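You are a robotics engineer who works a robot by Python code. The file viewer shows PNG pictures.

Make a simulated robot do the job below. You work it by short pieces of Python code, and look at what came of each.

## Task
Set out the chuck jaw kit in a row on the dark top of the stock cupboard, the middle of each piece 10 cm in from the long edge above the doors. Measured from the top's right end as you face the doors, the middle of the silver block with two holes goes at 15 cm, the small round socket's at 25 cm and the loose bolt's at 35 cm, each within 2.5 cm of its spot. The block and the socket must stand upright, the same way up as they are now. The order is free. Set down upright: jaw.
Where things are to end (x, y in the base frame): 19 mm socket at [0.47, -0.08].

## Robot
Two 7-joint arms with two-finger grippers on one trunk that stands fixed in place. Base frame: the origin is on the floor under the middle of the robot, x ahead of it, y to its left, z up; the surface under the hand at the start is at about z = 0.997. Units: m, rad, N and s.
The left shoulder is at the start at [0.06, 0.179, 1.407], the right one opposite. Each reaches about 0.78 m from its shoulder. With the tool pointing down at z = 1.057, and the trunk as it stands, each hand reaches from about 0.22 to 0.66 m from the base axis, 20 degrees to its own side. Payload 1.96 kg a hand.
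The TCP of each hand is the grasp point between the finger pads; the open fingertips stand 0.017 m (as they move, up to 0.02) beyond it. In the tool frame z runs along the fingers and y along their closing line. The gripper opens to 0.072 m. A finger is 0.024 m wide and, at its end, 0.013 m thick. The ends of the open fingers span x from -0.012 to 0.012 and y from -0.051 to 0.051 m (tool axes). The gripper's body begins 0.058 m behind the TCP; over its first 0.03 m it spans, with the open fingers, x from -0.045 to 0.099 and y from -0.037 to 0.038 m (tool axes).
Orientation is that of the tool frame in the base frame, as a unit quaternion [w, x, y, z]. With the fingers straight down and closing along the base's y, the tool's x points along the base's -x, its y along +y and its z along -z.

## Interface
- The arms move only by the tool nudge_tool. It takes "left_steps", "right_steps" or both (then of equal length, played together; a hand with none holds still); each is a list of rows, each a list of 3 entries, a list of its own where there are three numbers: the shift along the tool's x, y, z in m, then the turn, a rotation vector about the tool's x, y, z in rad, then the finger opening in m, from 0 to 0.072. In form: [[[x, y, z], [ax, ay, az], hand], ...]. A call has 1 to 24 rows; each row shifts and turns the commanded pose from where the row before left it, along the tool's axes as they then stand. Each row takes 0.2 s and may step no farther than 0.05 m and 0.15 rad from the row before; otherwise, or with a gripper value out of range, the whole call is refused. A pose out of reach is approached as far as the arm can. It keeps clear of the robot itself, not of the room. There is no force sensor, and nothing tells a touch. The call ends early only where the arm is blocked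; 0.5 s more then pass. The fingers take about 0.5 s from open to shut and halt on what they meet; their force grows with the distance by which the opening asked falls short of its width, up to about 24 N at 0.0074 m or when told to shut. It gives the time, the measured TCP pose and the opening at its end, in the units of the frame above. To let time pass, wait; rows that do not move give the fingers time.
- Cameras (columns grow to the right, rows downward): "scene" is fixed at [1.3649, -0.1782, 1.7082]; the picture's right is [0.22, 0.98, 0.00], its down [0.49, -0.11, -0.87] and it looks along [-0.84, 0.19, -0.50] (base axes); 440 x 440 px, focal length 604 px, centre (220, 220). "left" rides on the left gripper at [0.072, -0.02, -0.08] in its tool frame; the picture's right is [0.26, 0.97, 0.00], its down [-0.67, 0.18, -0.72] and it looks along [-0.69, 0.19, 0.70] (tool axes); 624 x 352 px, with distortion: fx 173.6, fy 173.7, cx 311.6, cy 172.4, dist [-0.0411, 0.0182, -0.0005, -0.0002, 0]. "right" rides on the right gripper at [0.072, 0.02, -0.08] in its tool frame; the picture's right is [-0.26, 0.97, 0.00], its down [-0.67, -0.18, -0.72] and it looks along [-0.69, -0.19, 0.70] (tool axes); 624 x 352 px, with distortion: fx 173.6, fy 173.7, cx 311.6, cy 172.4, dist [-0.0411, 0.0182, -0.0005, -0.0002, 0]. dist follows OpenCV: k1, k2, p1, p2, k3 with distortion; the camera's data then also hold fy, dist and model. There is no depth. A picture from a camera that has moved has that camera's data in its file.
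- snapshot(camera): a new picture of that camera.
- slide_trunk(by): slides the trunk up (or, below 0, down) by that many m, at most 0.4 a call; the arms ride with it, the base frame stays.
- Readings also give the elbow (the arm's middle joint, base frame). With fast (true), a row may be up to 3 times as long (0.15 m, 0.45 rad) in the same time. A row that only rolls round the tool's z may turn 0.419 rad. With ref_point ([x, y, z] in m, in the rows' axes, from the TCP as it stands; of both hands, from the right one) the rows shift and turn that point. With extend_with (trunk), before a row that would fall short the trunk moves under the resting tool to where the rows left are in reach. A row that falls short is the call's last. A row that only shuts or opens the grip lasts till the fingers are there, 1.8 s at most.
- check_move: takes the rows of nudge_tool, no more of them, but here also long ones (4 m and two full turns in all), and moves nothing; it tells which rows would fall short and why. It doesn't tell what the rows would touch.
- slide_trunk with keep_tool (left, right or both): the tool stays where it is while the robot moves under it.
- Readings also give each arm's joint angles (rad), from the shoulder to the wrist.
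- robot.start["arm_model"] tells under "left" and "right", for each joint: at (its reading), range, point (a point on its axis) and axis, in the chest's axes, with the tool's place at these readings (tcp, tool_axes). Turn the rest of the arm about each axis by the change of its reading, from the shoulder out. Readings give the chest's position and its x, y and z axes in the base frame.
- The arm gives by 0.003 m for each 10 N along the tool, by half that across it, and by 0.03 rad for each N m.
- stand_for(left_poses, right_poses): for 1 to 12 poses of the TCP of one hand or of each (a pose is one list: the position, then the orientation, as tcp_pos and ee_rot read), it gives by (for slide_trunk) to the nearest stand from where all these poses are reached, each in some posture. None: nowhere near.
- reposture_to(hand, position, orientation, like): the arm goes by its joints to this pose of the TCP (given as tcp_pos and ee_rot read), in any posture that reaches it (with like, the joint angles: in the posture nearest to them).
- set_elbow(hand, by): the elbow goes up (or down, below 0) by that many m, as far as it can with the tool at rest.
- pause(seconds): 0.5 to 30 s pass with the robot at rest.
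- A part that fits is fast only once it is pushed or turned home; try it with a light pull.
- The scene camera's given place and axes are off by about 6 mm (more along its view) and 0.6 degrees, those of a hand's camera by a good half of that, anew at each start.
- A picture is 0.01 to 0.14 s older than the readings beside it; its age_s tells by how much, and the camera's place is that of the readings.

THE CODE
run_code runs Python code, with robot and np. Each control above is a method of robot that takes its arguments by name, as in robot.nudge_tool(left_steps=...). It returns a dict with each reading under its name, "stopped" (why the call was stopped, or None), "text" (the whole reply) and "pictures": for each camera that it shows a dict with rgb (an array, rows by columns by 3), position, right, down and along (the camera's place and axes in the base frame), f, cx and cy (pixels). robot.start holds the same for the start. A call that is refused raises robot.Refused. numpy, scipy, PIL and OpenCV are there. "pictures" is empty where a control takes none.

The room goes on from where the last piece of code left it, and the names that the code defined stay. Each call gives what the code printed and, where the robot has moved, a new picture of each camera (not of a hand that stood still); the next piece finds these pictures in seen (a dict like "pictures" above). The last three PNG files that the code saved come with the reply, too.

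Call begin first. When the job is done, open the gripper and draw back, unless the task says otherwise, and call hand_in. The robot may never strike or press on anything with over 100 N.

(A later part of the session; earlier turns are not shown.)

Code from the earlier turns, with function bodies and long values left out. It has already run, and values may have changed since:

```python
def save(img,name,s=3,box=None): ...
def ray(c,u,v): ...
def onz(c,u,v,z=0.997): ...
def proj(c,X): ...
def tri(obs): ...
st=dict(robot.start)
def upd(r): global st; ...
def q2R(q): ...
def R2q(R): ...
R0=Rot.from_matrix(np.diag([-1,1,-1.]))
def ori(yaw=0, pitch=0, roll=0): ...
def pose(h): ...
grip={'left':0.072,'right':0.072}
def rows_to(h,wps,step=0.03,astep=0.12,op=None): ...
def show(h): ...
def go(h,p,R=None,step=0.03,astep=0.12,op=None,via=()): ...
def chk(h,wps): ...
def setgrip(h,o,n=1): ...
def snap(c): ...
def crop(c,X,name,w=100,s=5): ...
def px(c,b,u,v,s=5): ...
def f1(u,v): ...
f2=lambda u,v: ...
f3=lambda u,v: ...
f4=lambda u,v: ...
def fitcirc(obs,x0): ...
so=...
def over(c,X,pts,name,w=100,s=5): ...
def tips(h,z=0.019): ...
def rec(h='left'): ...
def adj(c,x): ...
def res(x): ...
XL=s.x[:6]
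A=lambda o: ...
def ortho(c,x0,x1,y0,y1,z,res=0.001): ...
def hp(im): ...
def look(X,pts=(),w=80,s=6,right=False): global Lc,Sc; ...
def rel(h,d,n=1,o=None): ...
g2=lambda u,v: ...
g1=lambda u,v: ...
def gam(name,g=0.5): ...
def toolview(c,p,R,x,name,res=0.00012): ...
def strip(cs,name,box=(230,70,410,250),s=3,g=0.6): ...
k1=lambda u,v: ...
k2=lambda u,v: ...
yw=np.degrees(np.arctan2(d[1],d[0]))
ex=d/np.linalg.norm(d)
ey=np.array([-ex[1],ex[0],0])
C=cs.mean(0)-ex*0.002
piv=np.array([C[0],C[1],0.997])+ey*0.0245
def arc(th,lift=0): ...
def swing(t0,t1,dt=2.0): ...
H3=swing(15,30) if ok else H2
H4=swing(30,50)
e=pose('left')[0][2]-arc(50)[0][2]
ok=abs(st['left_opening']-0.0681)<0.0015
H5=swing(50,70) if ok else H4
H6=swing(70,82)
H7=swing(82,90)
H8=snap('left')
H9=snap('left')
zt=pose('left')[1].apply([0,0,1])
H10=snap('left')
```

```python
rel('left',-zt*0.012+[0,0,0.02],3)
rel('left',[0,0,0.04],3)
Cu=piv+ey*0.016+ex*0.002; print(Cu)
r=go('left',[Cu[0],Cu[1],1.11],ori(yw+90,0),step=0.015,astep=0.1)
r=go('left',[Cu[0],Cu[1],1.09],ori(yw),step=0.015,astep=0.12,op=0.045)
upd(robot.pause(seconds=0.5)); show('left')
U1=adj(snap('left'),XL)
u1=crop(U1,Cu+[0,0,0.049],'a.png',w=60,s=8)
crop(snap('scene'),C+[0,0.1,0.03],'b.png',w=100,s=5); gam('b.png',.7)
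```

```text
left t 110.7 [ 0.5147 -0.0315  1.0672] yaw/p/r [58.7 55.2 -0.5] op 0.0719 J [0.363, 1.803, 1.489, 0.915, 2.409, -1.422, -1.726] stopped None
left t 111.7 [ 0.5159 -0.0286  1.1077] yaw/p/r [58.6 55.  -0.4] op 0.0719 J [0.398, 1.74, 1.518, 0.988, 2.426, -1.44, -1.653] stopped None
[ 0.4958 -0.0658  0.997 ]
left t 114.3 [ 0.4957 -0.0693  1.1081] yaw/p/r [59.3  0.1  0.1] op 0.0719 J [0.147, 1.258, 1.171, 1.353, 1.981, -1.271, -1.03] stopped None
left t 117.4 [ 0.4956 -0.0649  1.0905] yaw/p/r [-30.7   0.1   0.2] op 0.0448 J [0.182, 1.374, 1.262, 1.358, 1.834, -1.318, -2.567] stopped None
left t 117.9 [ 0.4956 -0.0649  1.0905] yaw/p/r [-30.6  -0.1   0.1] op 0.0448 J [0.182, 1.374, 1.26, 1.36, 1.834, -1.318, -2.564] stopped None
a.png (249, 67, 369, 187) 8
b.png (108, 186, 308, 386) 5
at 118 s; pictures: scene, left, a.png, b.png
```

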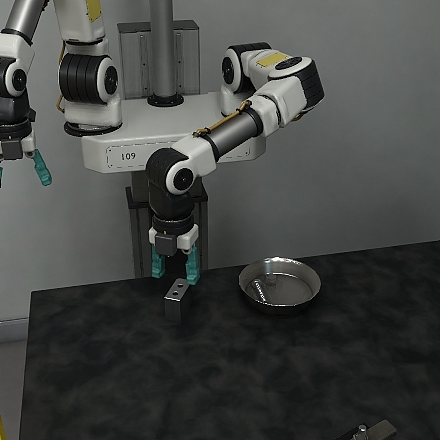

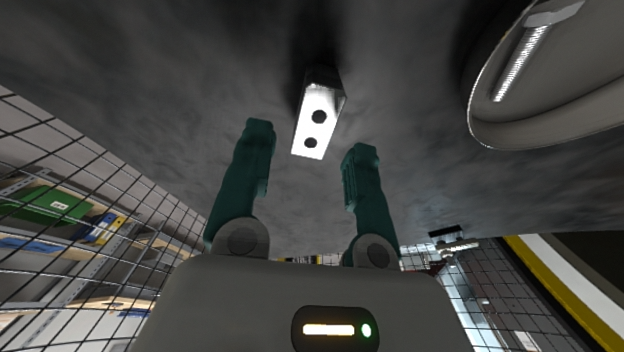

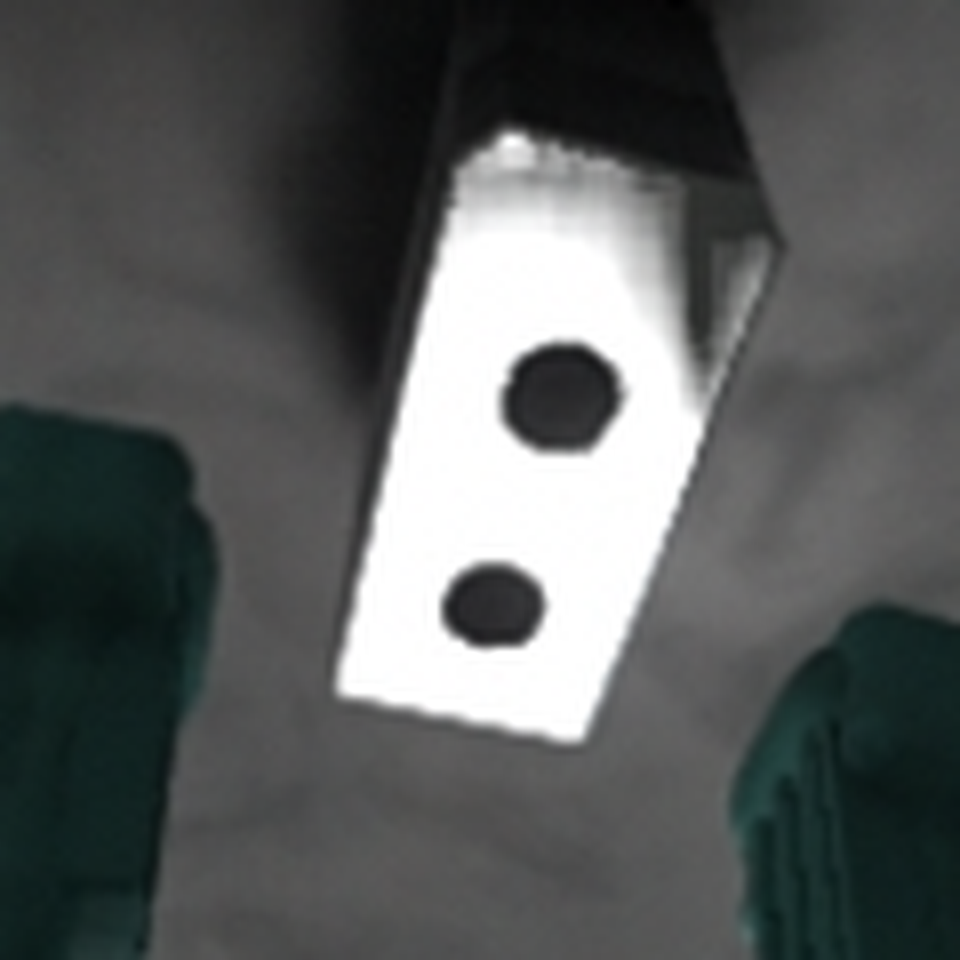

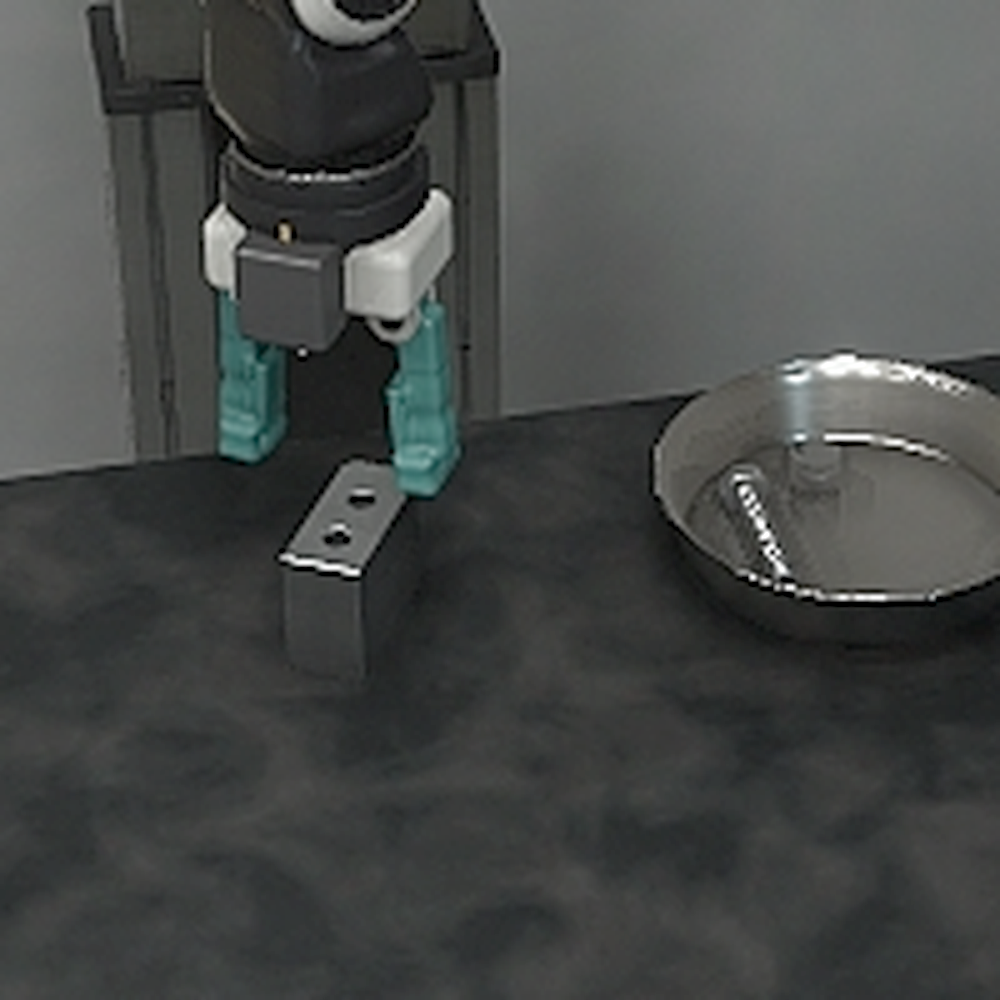

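```python
w=lambda u,v:onz(*px(U1,u1,u,v,8),1.046)
h1,h2=w(562,397),w(493,605); cc=[w(456,172),w(783,245),w(583,745),w(335,693)]
print(h1,h2,np.linalg.norm(h2-h1),cc)
d=(cc[3]-cc[0])+(cc[2]-cc[1]); yw2=np.degrees(np.arctan2(d[1],d[0])); e2=d/np.linalg.norm(d)
Cu=np.mean(cc,0)-e2*0.002; print(yw2,Cu)
chk('left',[([Cu[0],Cu[1],1.031],ori(yw2)),([0.47,-0.18,1.037],ori(0)),([0.47,-0.18,1.10],ori(0))])
r=go('left',[Cu[0],Cu[1],1.07],ori(yw2),step=0.01)
r=go('left',[Cu[0],Cu[1],1.031],ori(yw2),step=0.008)
setgrip('left',0.0)
upd(robot.pause(seconds=0.5)); show('left'); pg3=pose('left')[0].copy(); o3=st['left_opening']
G0=snap('left')
rel('left',[0,0,0.007],4)
G1=snap('left'); upd(robot.pause(seconds=2)); G2=snap('left'); show('left')
strip([G0,G1,G2],'a.png')
```

```text
[ 0.4886 -0.0571  1.046 ] [ 0.5093 -0.0694  1.046 ] 0.024073342475573592 [array([ 0.467 , -0.0607,  1.046 ]), array([ 0.4799, -0.0358,  1.046 ]), array([ 0.5305, -0.0648,  1.046 ]), array([ 0.516 , -0.0891,  1.046 ])]
-29.94541335779826 [ 0.4966 -0.0616  1.046 ]
every row is in reach
left t 119.0 [ 0.4983 -0.0604  1.0696] yaw/p/r [-30.1   0.   -0.4] op 0.0448 J [0.187, 1.408, 1.236, 1.354, 1.815, -1.279, -2.562] stopped None
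left t 120.5 [ 0.4945 -0.0639  1.0326] yaw/p/r [-30.1  -0.    0.4] op 0.0448 J [0.157, 1.468, 1.182, 1.332, 1.766, -1.222, -2.546] stopped None
left t 121.4 [ 0.4948 -0.0634  1.0325] yaw/p/r [-30.1   0.1   0.2] op 0.0291 J [0.157, 1.47, 1.182, 1.328, 1.768, -1.223, -2.55] stopped None
left t 121.9 [ 0.4948 -0.0634  1.0325] yaw/p/r [-30.1   0.1   0.2] op 0.0291 J [0.157, 1.47, 1.182, 1.328, 1.768, -1.223, -2.552] stopped None
left t 123.2 [ 0.4935 -0.0627  1.0353] yaw/p/r [-30.1   0.1   0.3] op 0.0291 J [0.159, 1.461, 1.187, 1.337, 1.773, -1.232, -2.546] stopped None
left t 125.2 [ 0.4936 -0.0626  1.0353] yaw/p/r [-30.    0.1   0.3] op 0.0291 J [0.159, 1.461, 1.187, 1.335, 1.772, -1.232, -2.546] stopped None
at 125 s; pictures: scene, left, a.png
```

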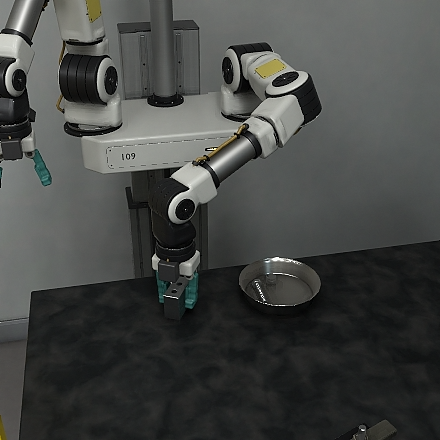

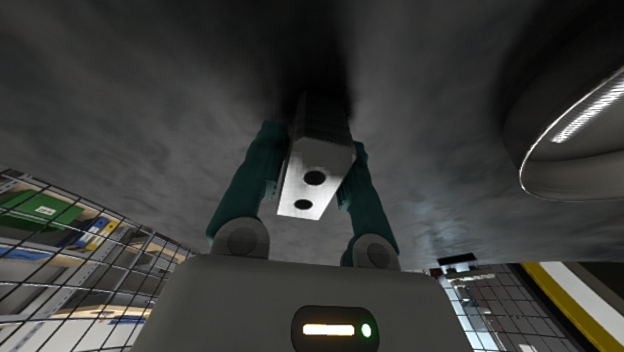

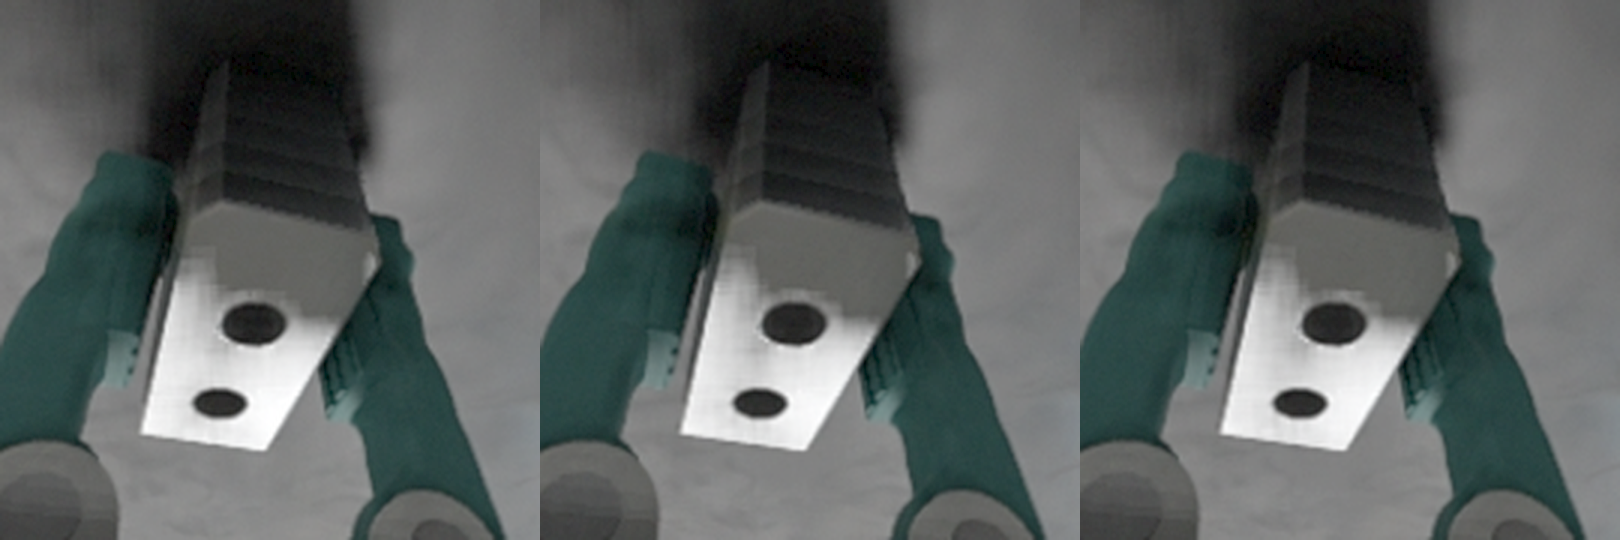

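```python
rel('left',[0,0,0.004],2)
p0=pose('left')[0].copy(); p0[2]=1.040; p1=np.array([0.47,-0.18,1.040])
Gs=[]
for f in (1/3,2/3,1):
    r=go('left',p0+(p1-p0)*f,ori(-30*(1-f)),step=0.005,astep=0.03)
    Gs.append(snap('left'))
    if abs(st['left_opening']-o3)>0.002 or r['stopped']: print('!!'); break
strip(Gs,'a.png')
```

```text
left t 125.8 [ 0.4947 -0.0623  1.039 ] yaw/p/r [-30.1   0.1   0.4] op 0.0291 J [0.162, 1.452, 1.192, 1.342, 1.777, -1.237, -2.546] stopped None
left t 128.1 [ 0.4861 -0.1031  1.0439] yaw/p/r [-19.9  -0.4  -0.5] op 0.0291 J [0.056, 1.461, 1.197, 1.269, 1.796, -1.241, -2.334] stopped None
left t 130.6 [ 0.48   -0.1399  1.0384] yaw/p/r [-9.9  0.5  0.1] op 0.0285 J [-0.086, 1.494, 1.19, 1.122, 1.815, -1.271, -2.157] stopped None
left t 132.9 [ 0.468  -0.1784  1.041 ] yaw/p/r [-0.5 -0.3  0.3] op 0.0285 J [-0.22, 1.51, 1.189, 1.004, 1.826, -1.285, -1.97] stopped None
at 133 s; pictures: scene, left, a.png
```

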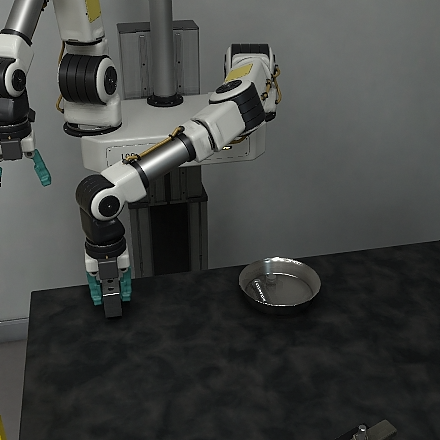

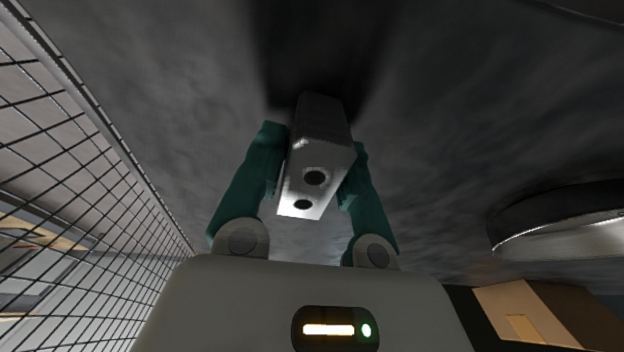

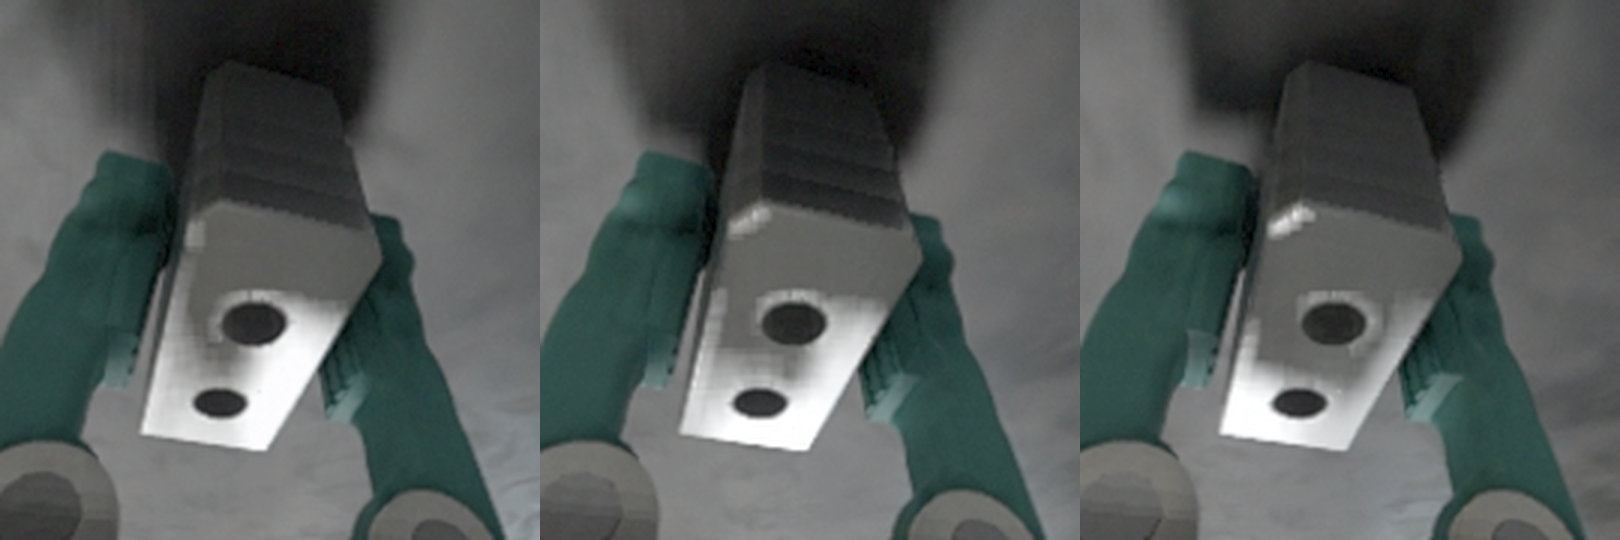

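```python
rel('left',[0.001,-0.001,-0.0085],6)
while pose('left')[0][2]>1.0328:
    rel('left',[0,0,-0.0015],2)
    if st['t']>140: break
setgrip('left',0.048)
upd(robot.pause(seconds=0.5))
rel('left',[0,0,0.06],6)
r=go('left',[0.47,-0.18,1.13],R0,op=0.072)
upd(robot.pause(seconds=0.5))
V1=adj(snap('left'),XL); save(V1['rgb'],'a.png',2.5)
```

```text
left t 134.3 [ 0.4708 -0.1795  1.0323] yaw/p/r [ 0.1 -0.5  0.5] op 0.0285 J [-0.241, 1.532, 1.183, 0.96, 1.824, -1.281, -1.983] stopped None
left t 135.3 [ 0.4701 -0.1816  1.0324] yaw/p/r [ 0.1 -0.3  0.5] op 0.0482 J [-0.243, 1.534, 1.183, 0.956, 1.824, -1.283, -1.984] stopped None
left t 137.5 [ 0.4706 -0.1807  1.0911] yaw/p/r [ 0.1 -0.3  0.5] op 0.0482 J [-0.209, 1.428, 1.236, 1.014, 1.868, -1.372, -1.97] stopped None
left t 138.4 [ 0.4703 -0.1793  1.1319] yaw/p/r [0.1 0.  0. ] op 0.0721 J [-0.19, 1.365, 1.276, 1.031, 1.901, -1.429, -1.972] stopped None
at 139 s; pictures: scene, left, a.png
```

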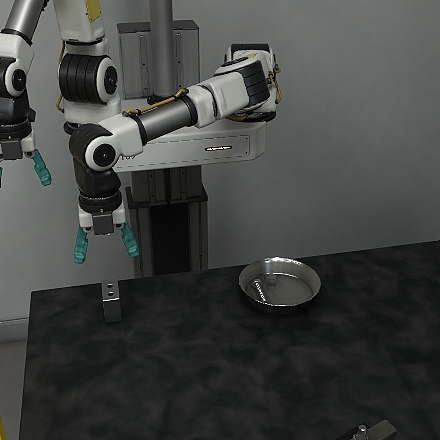

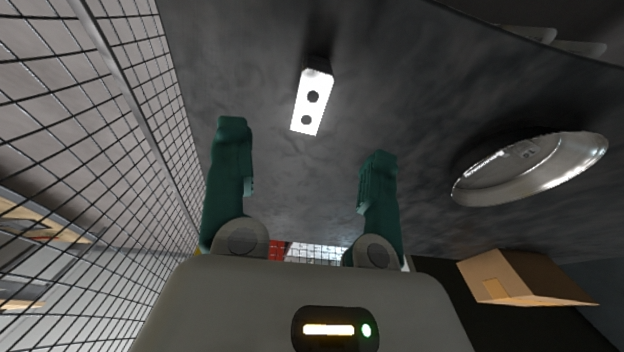

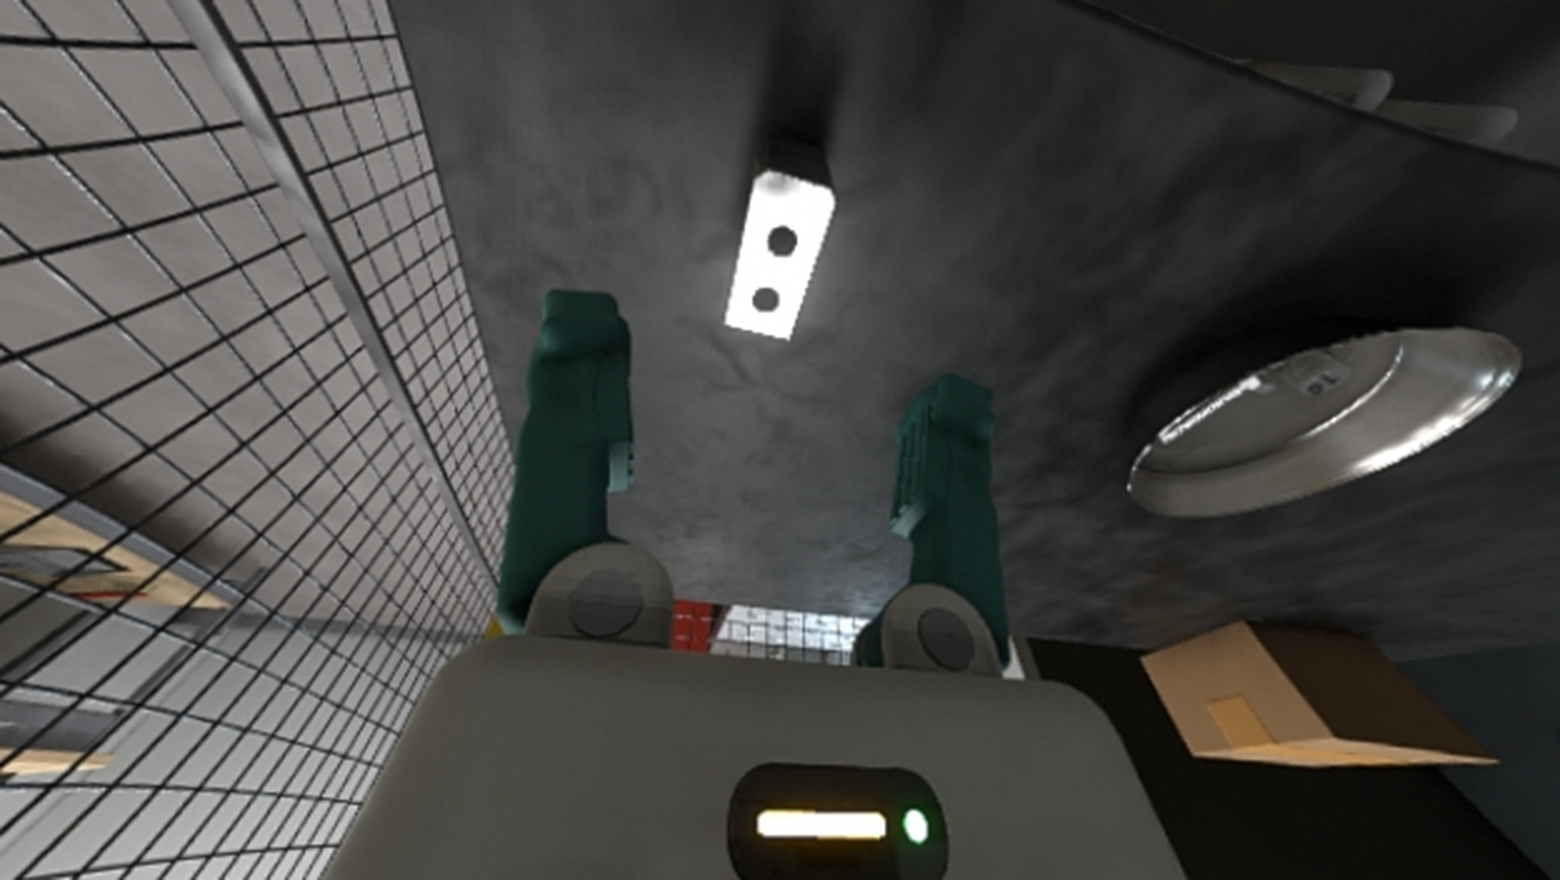

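```python
v=lambda u,vv,z:onz(V1,u/2.5-.5,vv/2.5-.5,z)
print('block',np.mean([v(754,182,1.046),v(835,197,1.046),v(790,340,1.046),v(725,324,1.046)],0)-[0.002,0,0])
print('end',v(392,10,.997),v(445,205,.997),v(490,400,.997))
print('front',v(1075,0,.997),v(1300,95,.997),v(1555,170,.997))
r=go('left',[0.47,0.10,1.12],R0,step=0.03,op=0.03)
upd(robot.pause(seconds=0.5)); W1=adj(snap('left'),XL)
r=go('left',[0.52,0.10,1.10],R0,step=0.02)
upd(robot.pause(seconds=0.5)); W2=adj(snap('left'),XL)
r=go('left',[0.49,0.12,1.085],ori(90),step=0.02)
upd(robot.pause(seconds=0.5)); W3=adj(snap('left'),XL)
X=[0.48,0.11,1.02]
w1=crop(W1,X,'a.png',w=60,s=8);w2=crop(W2,X,'b.png',w=60,s=8);w3=crop(W3,X,'c.png',w=60,s=8)
```

```text
block [ 0.4703 -0.1806  1.046 ]
end [ 0.4406 -0.326   0.997 ] [ 0.5049 -0.3268  0.997 ] [ 0.6287 -0.3308  0.997 ]
front [ 0.3753 -0.1012  0.997 ] [ 0.3753 -0.0002  0.997 ] [0.374 0.121 0.997]
left t 142.0 [0.4704 0.1002 1.1179] yaw/p/r [-0.5  0.5 -0.5] op 0.0298 J [0.756, 1.216, 1.326, 1.808, 1.881, -1.262, -2.192] stopped None
left t 143.5 [0.5204 0.1006 1.1016] yaw/p/r [-0.1  0.1  0.2] op 0.0298 J [0.621, 1.297, 1.265, 1.55, 1.861, -1.286, -2.302] stopped None
left t 147.3 [0.4902 0.1176 1.0847] yaw/p/r [90.5  0.  -0.3] op 0.0298 J [0.677, 1.152, 1.124, 1.724, 1.958, -1.096, -0.703] stopped None
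a.png (257, 50, 377, 170) 8
b.png (274, -3, 394, 117) 8
c.png (264, 49, 384, 169) 8
at 148 s; pictures: scene, left, a.png, b.png, c.png
```

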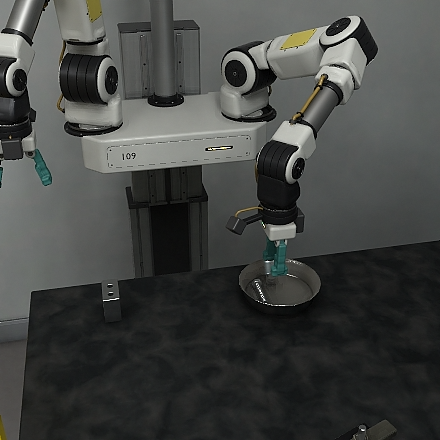

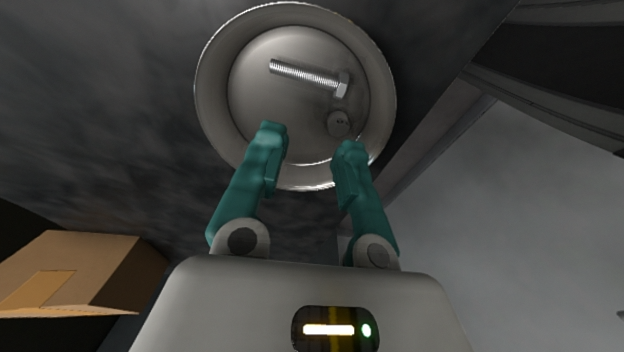

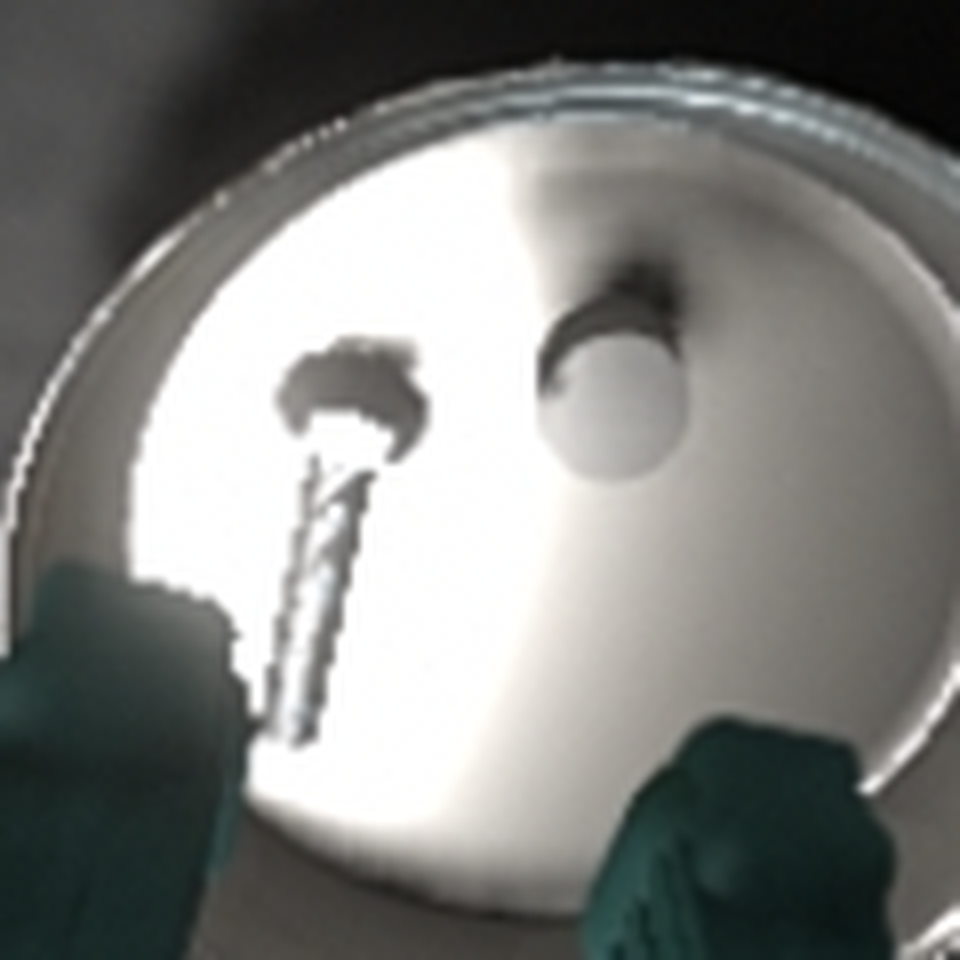

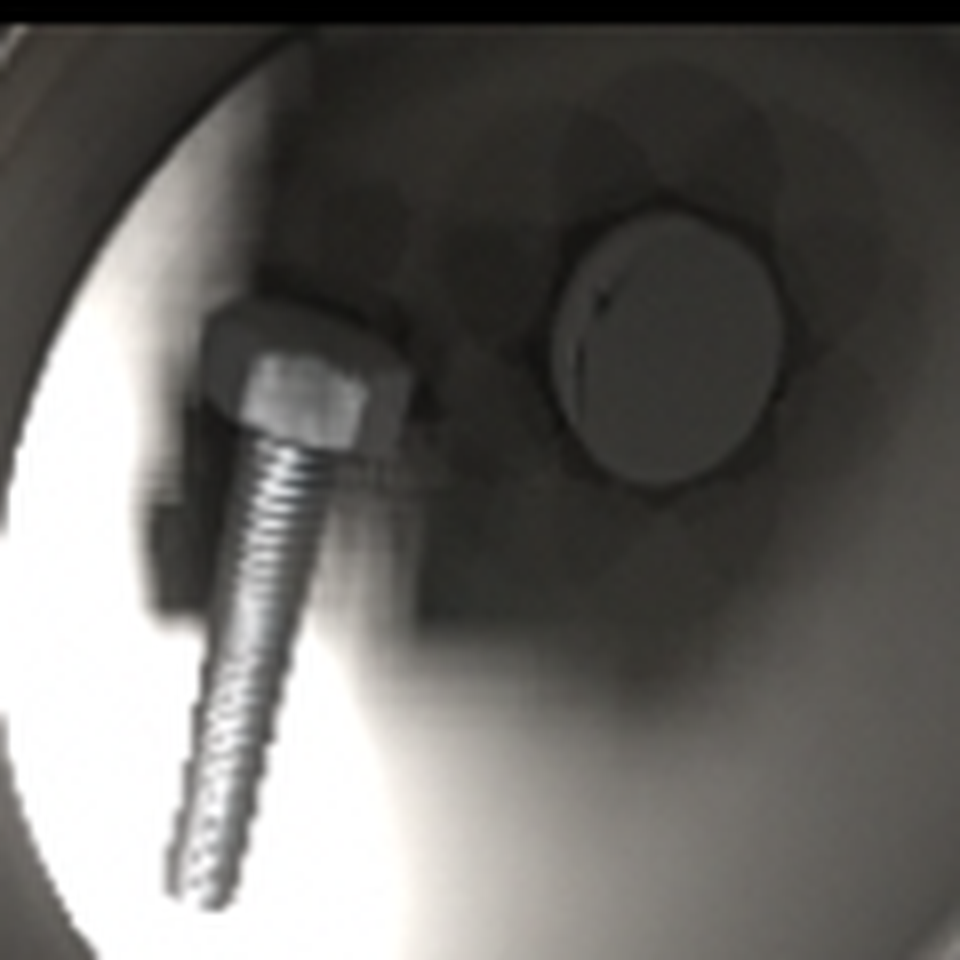

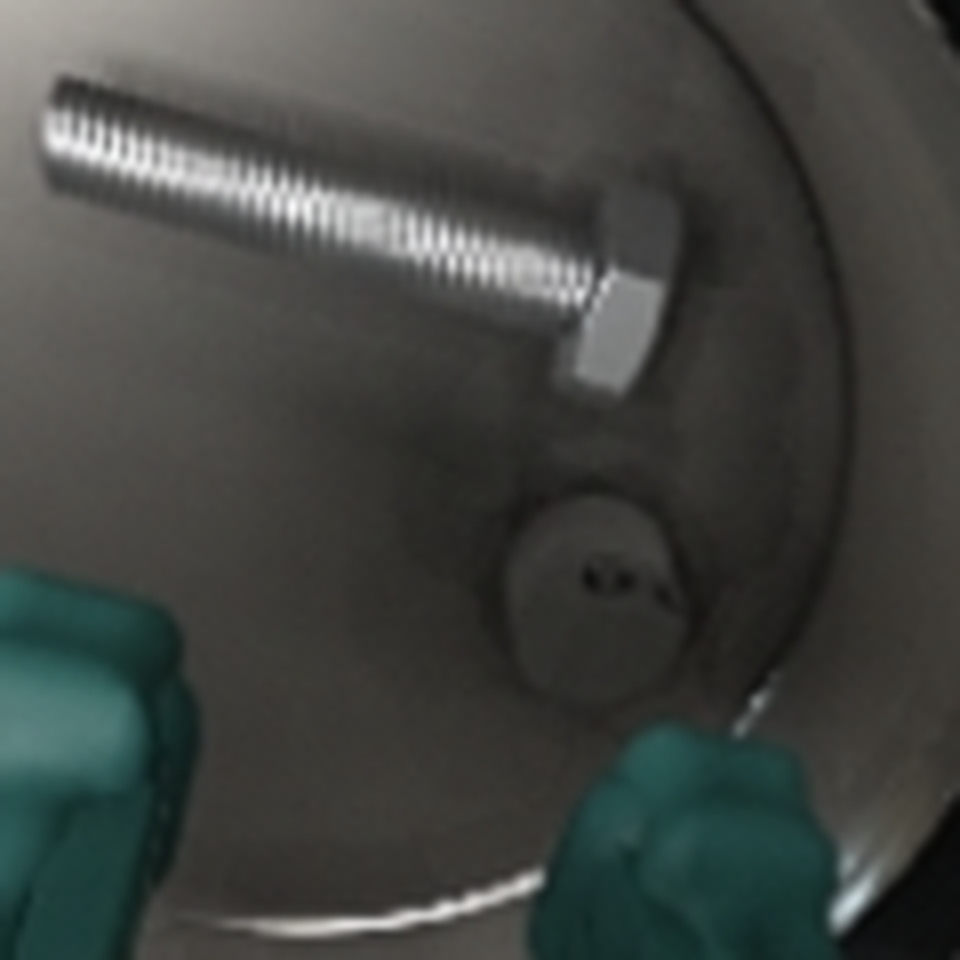

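```python
a1=lambda u,v:px(W1,w1,u,v,8);a2=lambda u,v:px(W2,w2,u,v,8);a3=lambda u,v:px(W3,w3,u,v,8)
so2=[a1(615,334),a1(690,405),a1(615,483),a1(543,415),a1(570,348),a2(680,211),a2(783,335),a2(660,486),a2(740,455),a3(600,707),a3(690,630),a3(510,640)]
print('sock top',fitcirc(so2+A(so),[.4645,.1217,1.025,.009]), fitcirc(so2,[.4645,.1217,1.025,.009]))
for z in (1.010,1.012):
  print('sock base',z,[onz(*q,z)[:2]-[.4645,.1217] for q in (a1(620,295),a2(552,345),a3(598,493))])
print('tip',tri([a1(288,738),a2(200,900),a3(50,135)]))
print('neck',tri([a1(342,462),a2(288,445),a3(590,272)]))
print('headcorner',tri([a2(245,420),a3(603,272)]),tri([a2(352,448),a3(572,378)]))
print('floor',fitcirc([a1(130,520),a1(280,215),a1(550,920),a1(900,760),a2(0,530),a2(150,175),a2(300,30),a2(90,950),a3(690,10),a3(850,400),a3(770,690),a3(340,932),a3(530,880)],[.5,.127,1.01,.063]))
```

```text
sock top (array([0.4646, 0.1214, 1.0248, 0.0093]), np.float64(0.000718042433731109)) (array([0.4646, 0.121 , 1.0248, 0.0095]), np.float64(0.0007243876432233716))
sock base 1.01 [array([-0.0086, -0.0019]), array([ 0.0044, -0.0085]), array([ 0.0016, -0.0102])]
sock base 1.012 [array([-0.0092, -0.0023]), array([ 0.0042, -0.0089]), array([ 0.0021, -0.0111])]
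tip (array([0.5287, 0.0915, 1.0162]), [array([-0.2,  0.1]), array([-0.4, -1.2]), array([-1.2,  1.1])])
neck (array([0.4797, 0.089 , 1.0231]), [array([-1.2, -0.6]), array([-1.3, -2.4]), array([-3. ,  3.2])])
headcorner (array([0.4787, 0.0853, 1.0278]), [array([-0.8, -1. ]), array([-0.9,  0.8])]) (array([0.4781, 0.0948, 1.028 ]), [array([-0.9, -1.3]), array([-1. ,  0.9])])
floor (array([0.4995, 0.1263, 1.0093, 0.0632]), np.float64(0.0008513988567222523))
at 148 s; pictures: none, as the robot has not moved
```

```python
def fine(h,p,R,tol=0.0012,n=3,step=0.004):
    for i in range(n):
        q,_=pose(h); e=np.array(p)-q
        if np.abs(e).max()<tol: break
        rel(h,e*0.8,max(2,int(np.ceil(np.linalg.norm(e)/step))))
r=go('left',[0.497,0.0925,1.085],ori(1),op=0.020,step=0.02)
r=go('left',[0.497,0.0925,1.055],ori(1),step=0.008)
fine('left',[0.497,0.0925,1.055],None)
upd(robot.pause(seconds=0.5)); show('left')
p=pose('left')[0]
look([0.495,0.092,1.02],[[p[0],p[1],1.0167],[0.479,0.0905,1.018],[0.529,0.0915,1.0145]]+[[p[0]+a,p[1]+b,1.0105] for a in(-.012,.012) for b in (-.027,.027)],w=80,s=6)
```

```text
left t 151.0 [0.4999 0.0931 1.085 ] yaw/p/r [0.6 0.2 0. ] op 0.0197 J [0.641, 1.293, 1.236, 1.651, 1.84, -1.23, -2.215] stopped None
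left t 152.3 [0.4953 0.0927 1.0539] yaw/p/r [1.  0.3 0.1] op 0.0197 J [0.625, 1.337, 1.182, 1.651, 1.792, -1.176, -2.185] stopped None
left t 152.8 [0.4964 0.0927 1.0555] yaw/p/r [1.1 0.2 0. ] op 0.0197 J [0.621, 1.337, 1.185, 1.646, 1.796, -1.18, -2.189] stopped None
left t 153.3 [0.4963 0.0927 1.0554] yaw/p/r [1.  0.2 0.1] op 0.0197 J [0.623, 1.337, 1.185, 1.648, 1.794, -1.18, -2.189] stopped None
a.png (230, 52, 390, 212) 6
b.png (199, 235, 319, 355) 8
at 153 s; pictures: scene, left, a.png, b.png
```

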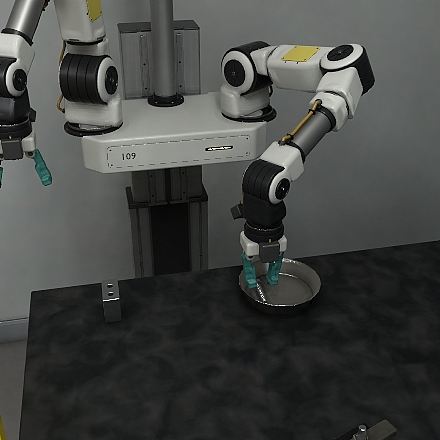

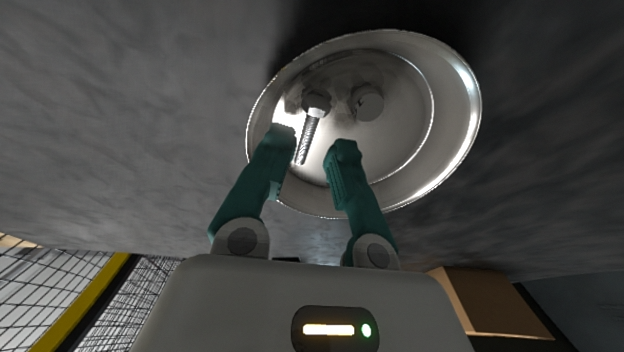

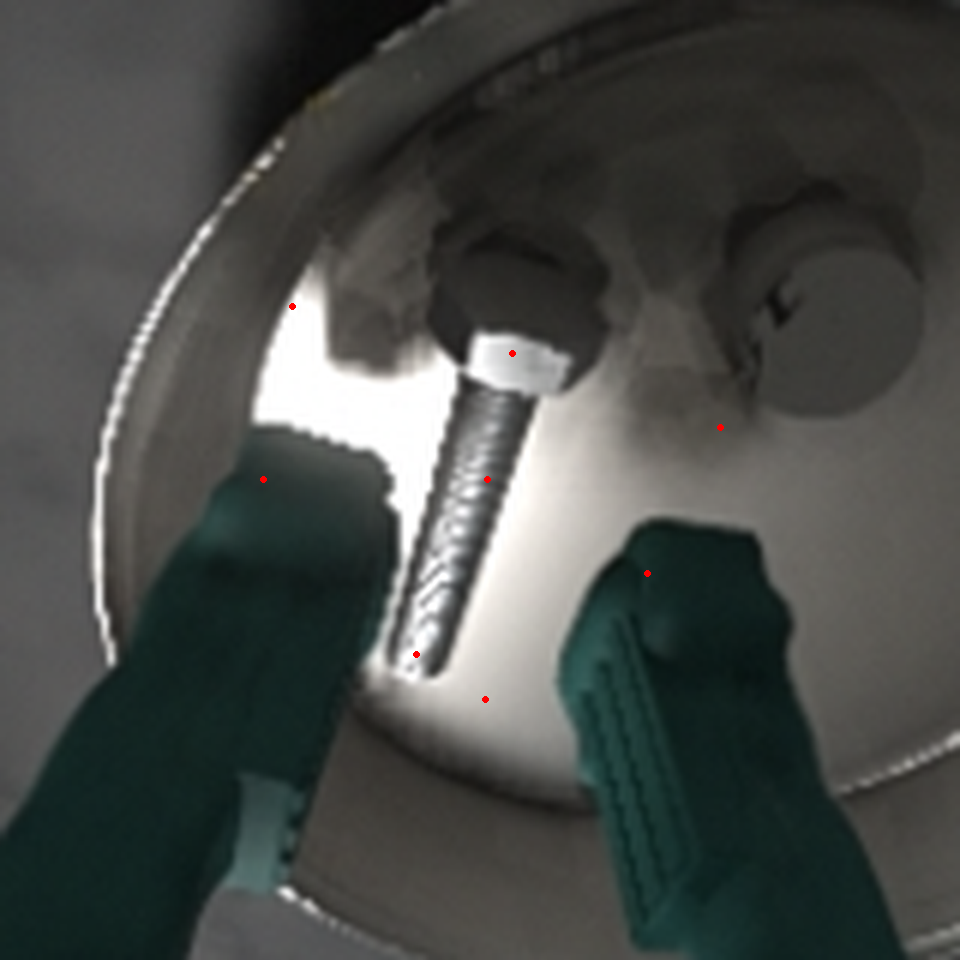

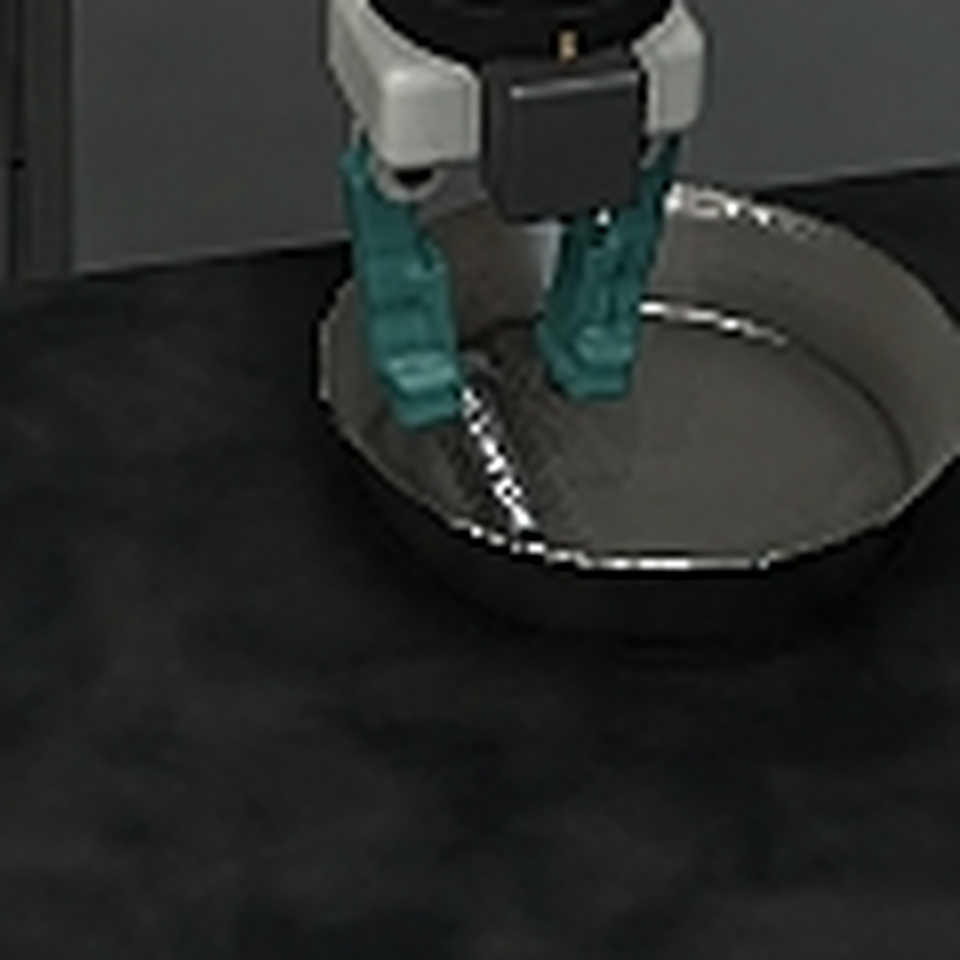

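```python
setgrip('left',0.016)
rel('left',[0.0007,0,-0.021],7)
upd(robot.pause(seconds=0.5)); show('left')
p=pose('left')[0]
look([0.495,0.092,1.02],[[p[0],p[1],1.0167]],w=80,s=6); gam('b.png',.7)
toolview(Lc,*pose('left'),0.012,'c.png')
```

```text
left t 154.1 [0.4963 0.0926 1.0556] yaw/p/r [ 1.1 -0.1  0.1] op 0.0156 J [0.625, 1.335, 1.185, 1.653, 1.791, -1.175, -2.185] stopped None
left t 155.8 [0.4983 0.093  1.0327] yaw/p/r [ 1.1 -0.1  0.1] op 0.0156 J [0.607, 1.372, 1.147, 1.63, 1.761, -1.141, -2.185] stopped None
left t 156.3 [0.4983 0.0929 1.033 ] yaw/p/r [ 1.1 -0.1  0.1] op 0.0156 J [0.609, 1.372, 1.147, 1.63, 1.761, -1.141, -2.185] stopped None
a.png (228, 69, 388, 229) 6
b.png (199, 235, 319, 355) 8
at 156 s; pictures: scene, left, a.png, b.png, c.png
```

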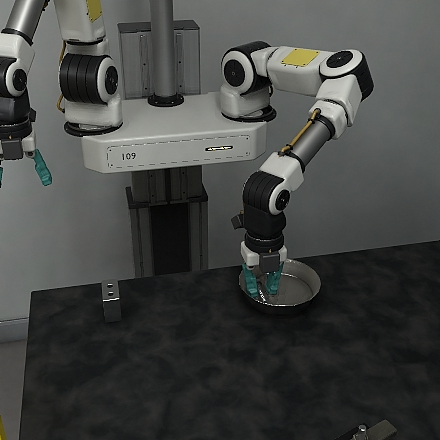

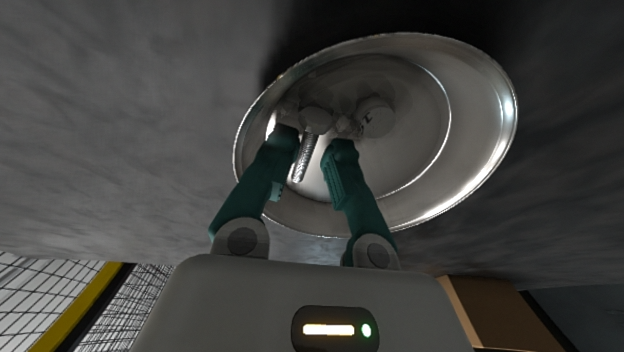

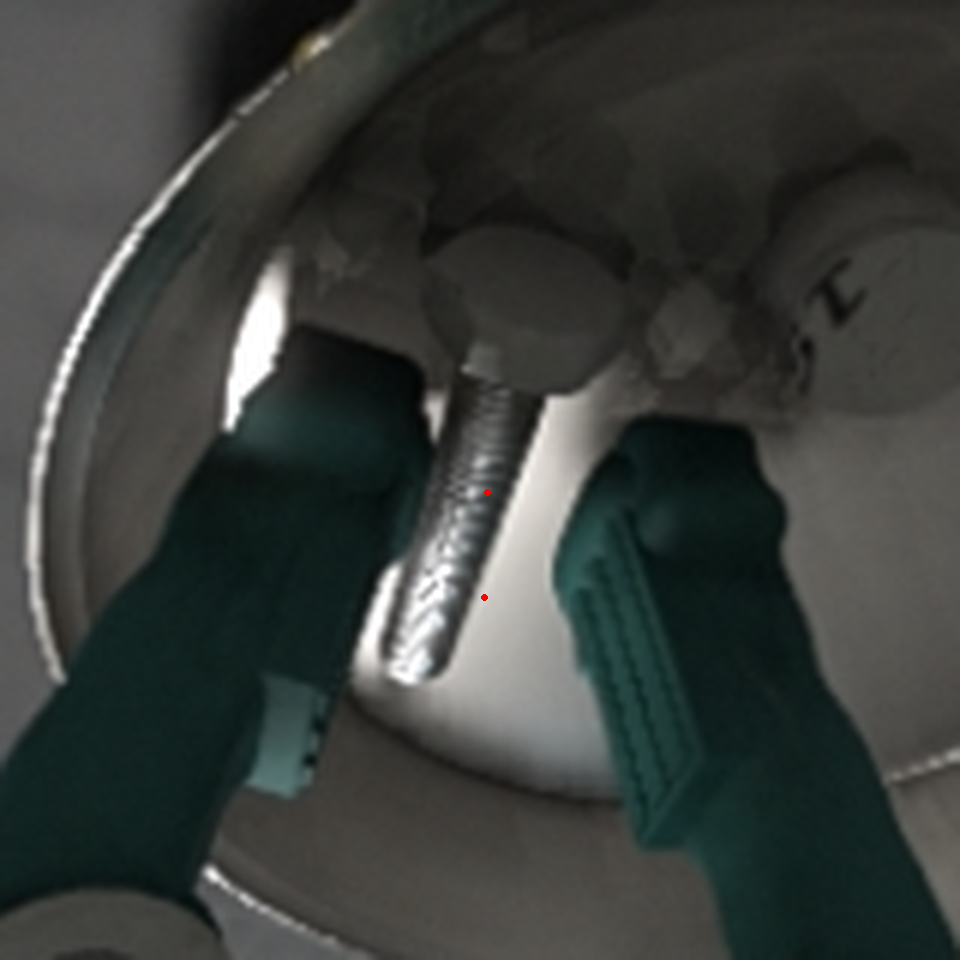

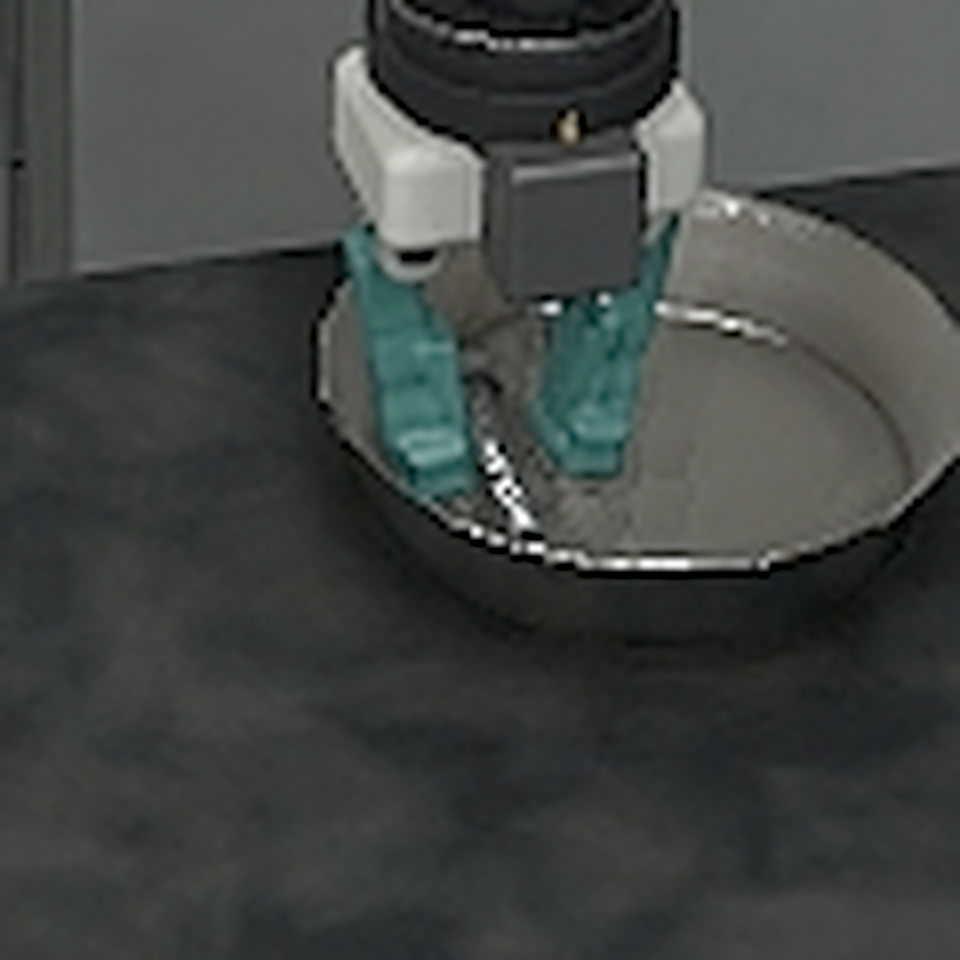

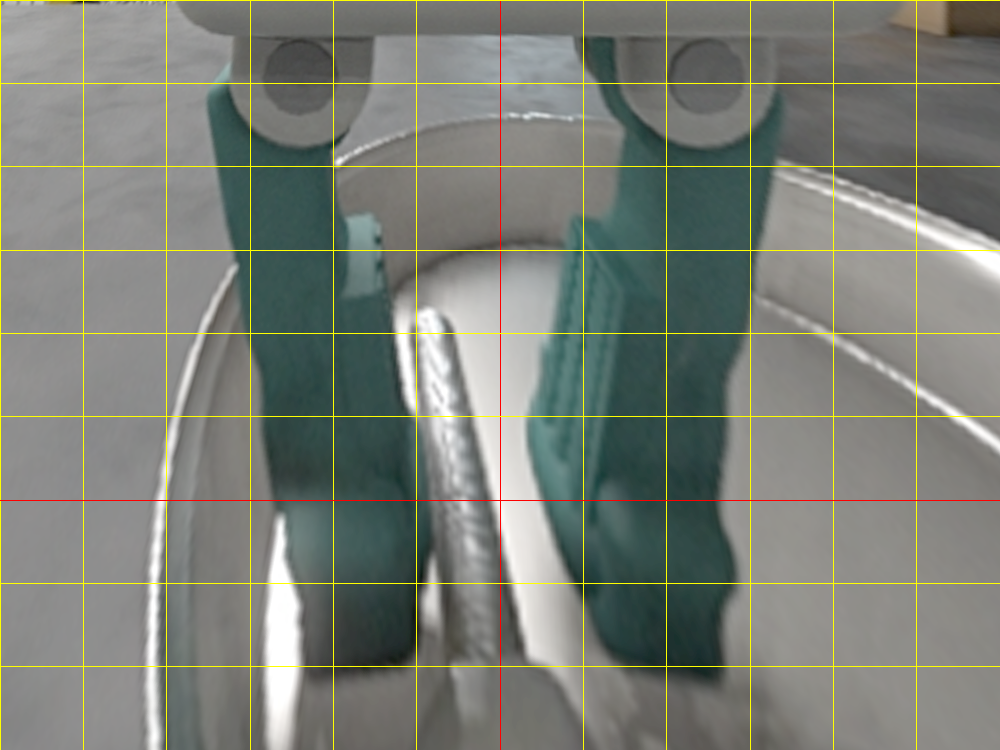

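```python
rel('left',[-0.001,-0.001,-0.0025],3)
B0=snap('left')
r=upd(robot.nudge_tool(left_steps=[[[0,0,0],[0,0,0],0.002]])); grip['left']=0.002
upd(robot.pause(seconds=0.5)); show('left'); pg4=pose('left')[0].copy(); o4=st['left_opening']
B1=snap('left')
rel('left',[0,0,0.009],4)
upd(robot.pause(seconds=1)); show('left')
B2=snap('left')
strip([B0,B1,B2],'a.png',box=(250,80,385,215),s=4)
crop(snap('scene'),[0.495,0.11,1.03],'b.png',w=55,s=8); gam('b.png',.7)
```

```text
left t 157.4 [0.4967 0.0918 1.0314] yaw/p/r [ 1.1 -0.1  0.1] op 0.0156 J [0.604, 1.375, 1.143, 1.63, 1.756, -1.138, -2.178] stopped None
left t 159.0 [0.4964 0.092  1.0315] yaw/p/r [1.1 0.2 0. ] op 0.0095 J [0.602, 1.375, 1.143, 1.627, 1.759, -1.141, -2.182] stopped None
left t 160.8 [0.4963 0.0913 1.0401] yaw/p/r [ 1.1  0.1 -0.1] op 0.0095 J [0.611, 1.36, 1.159, 1.641, 1.77, -1.15, -2.178] stopped None
left t 161.8 [0.4967 0.0914 1.0402] yaw/p/r [ 1.3  0.2 -0.1] op 0.0095 J [0.609, 1.361, 1.159, 1.634, 1.775, -1.155, -2.183] stopped None
b.png (213, 234, 323, 344) 8
at 162 s; pictures: scene, left, a.png, b.png
```

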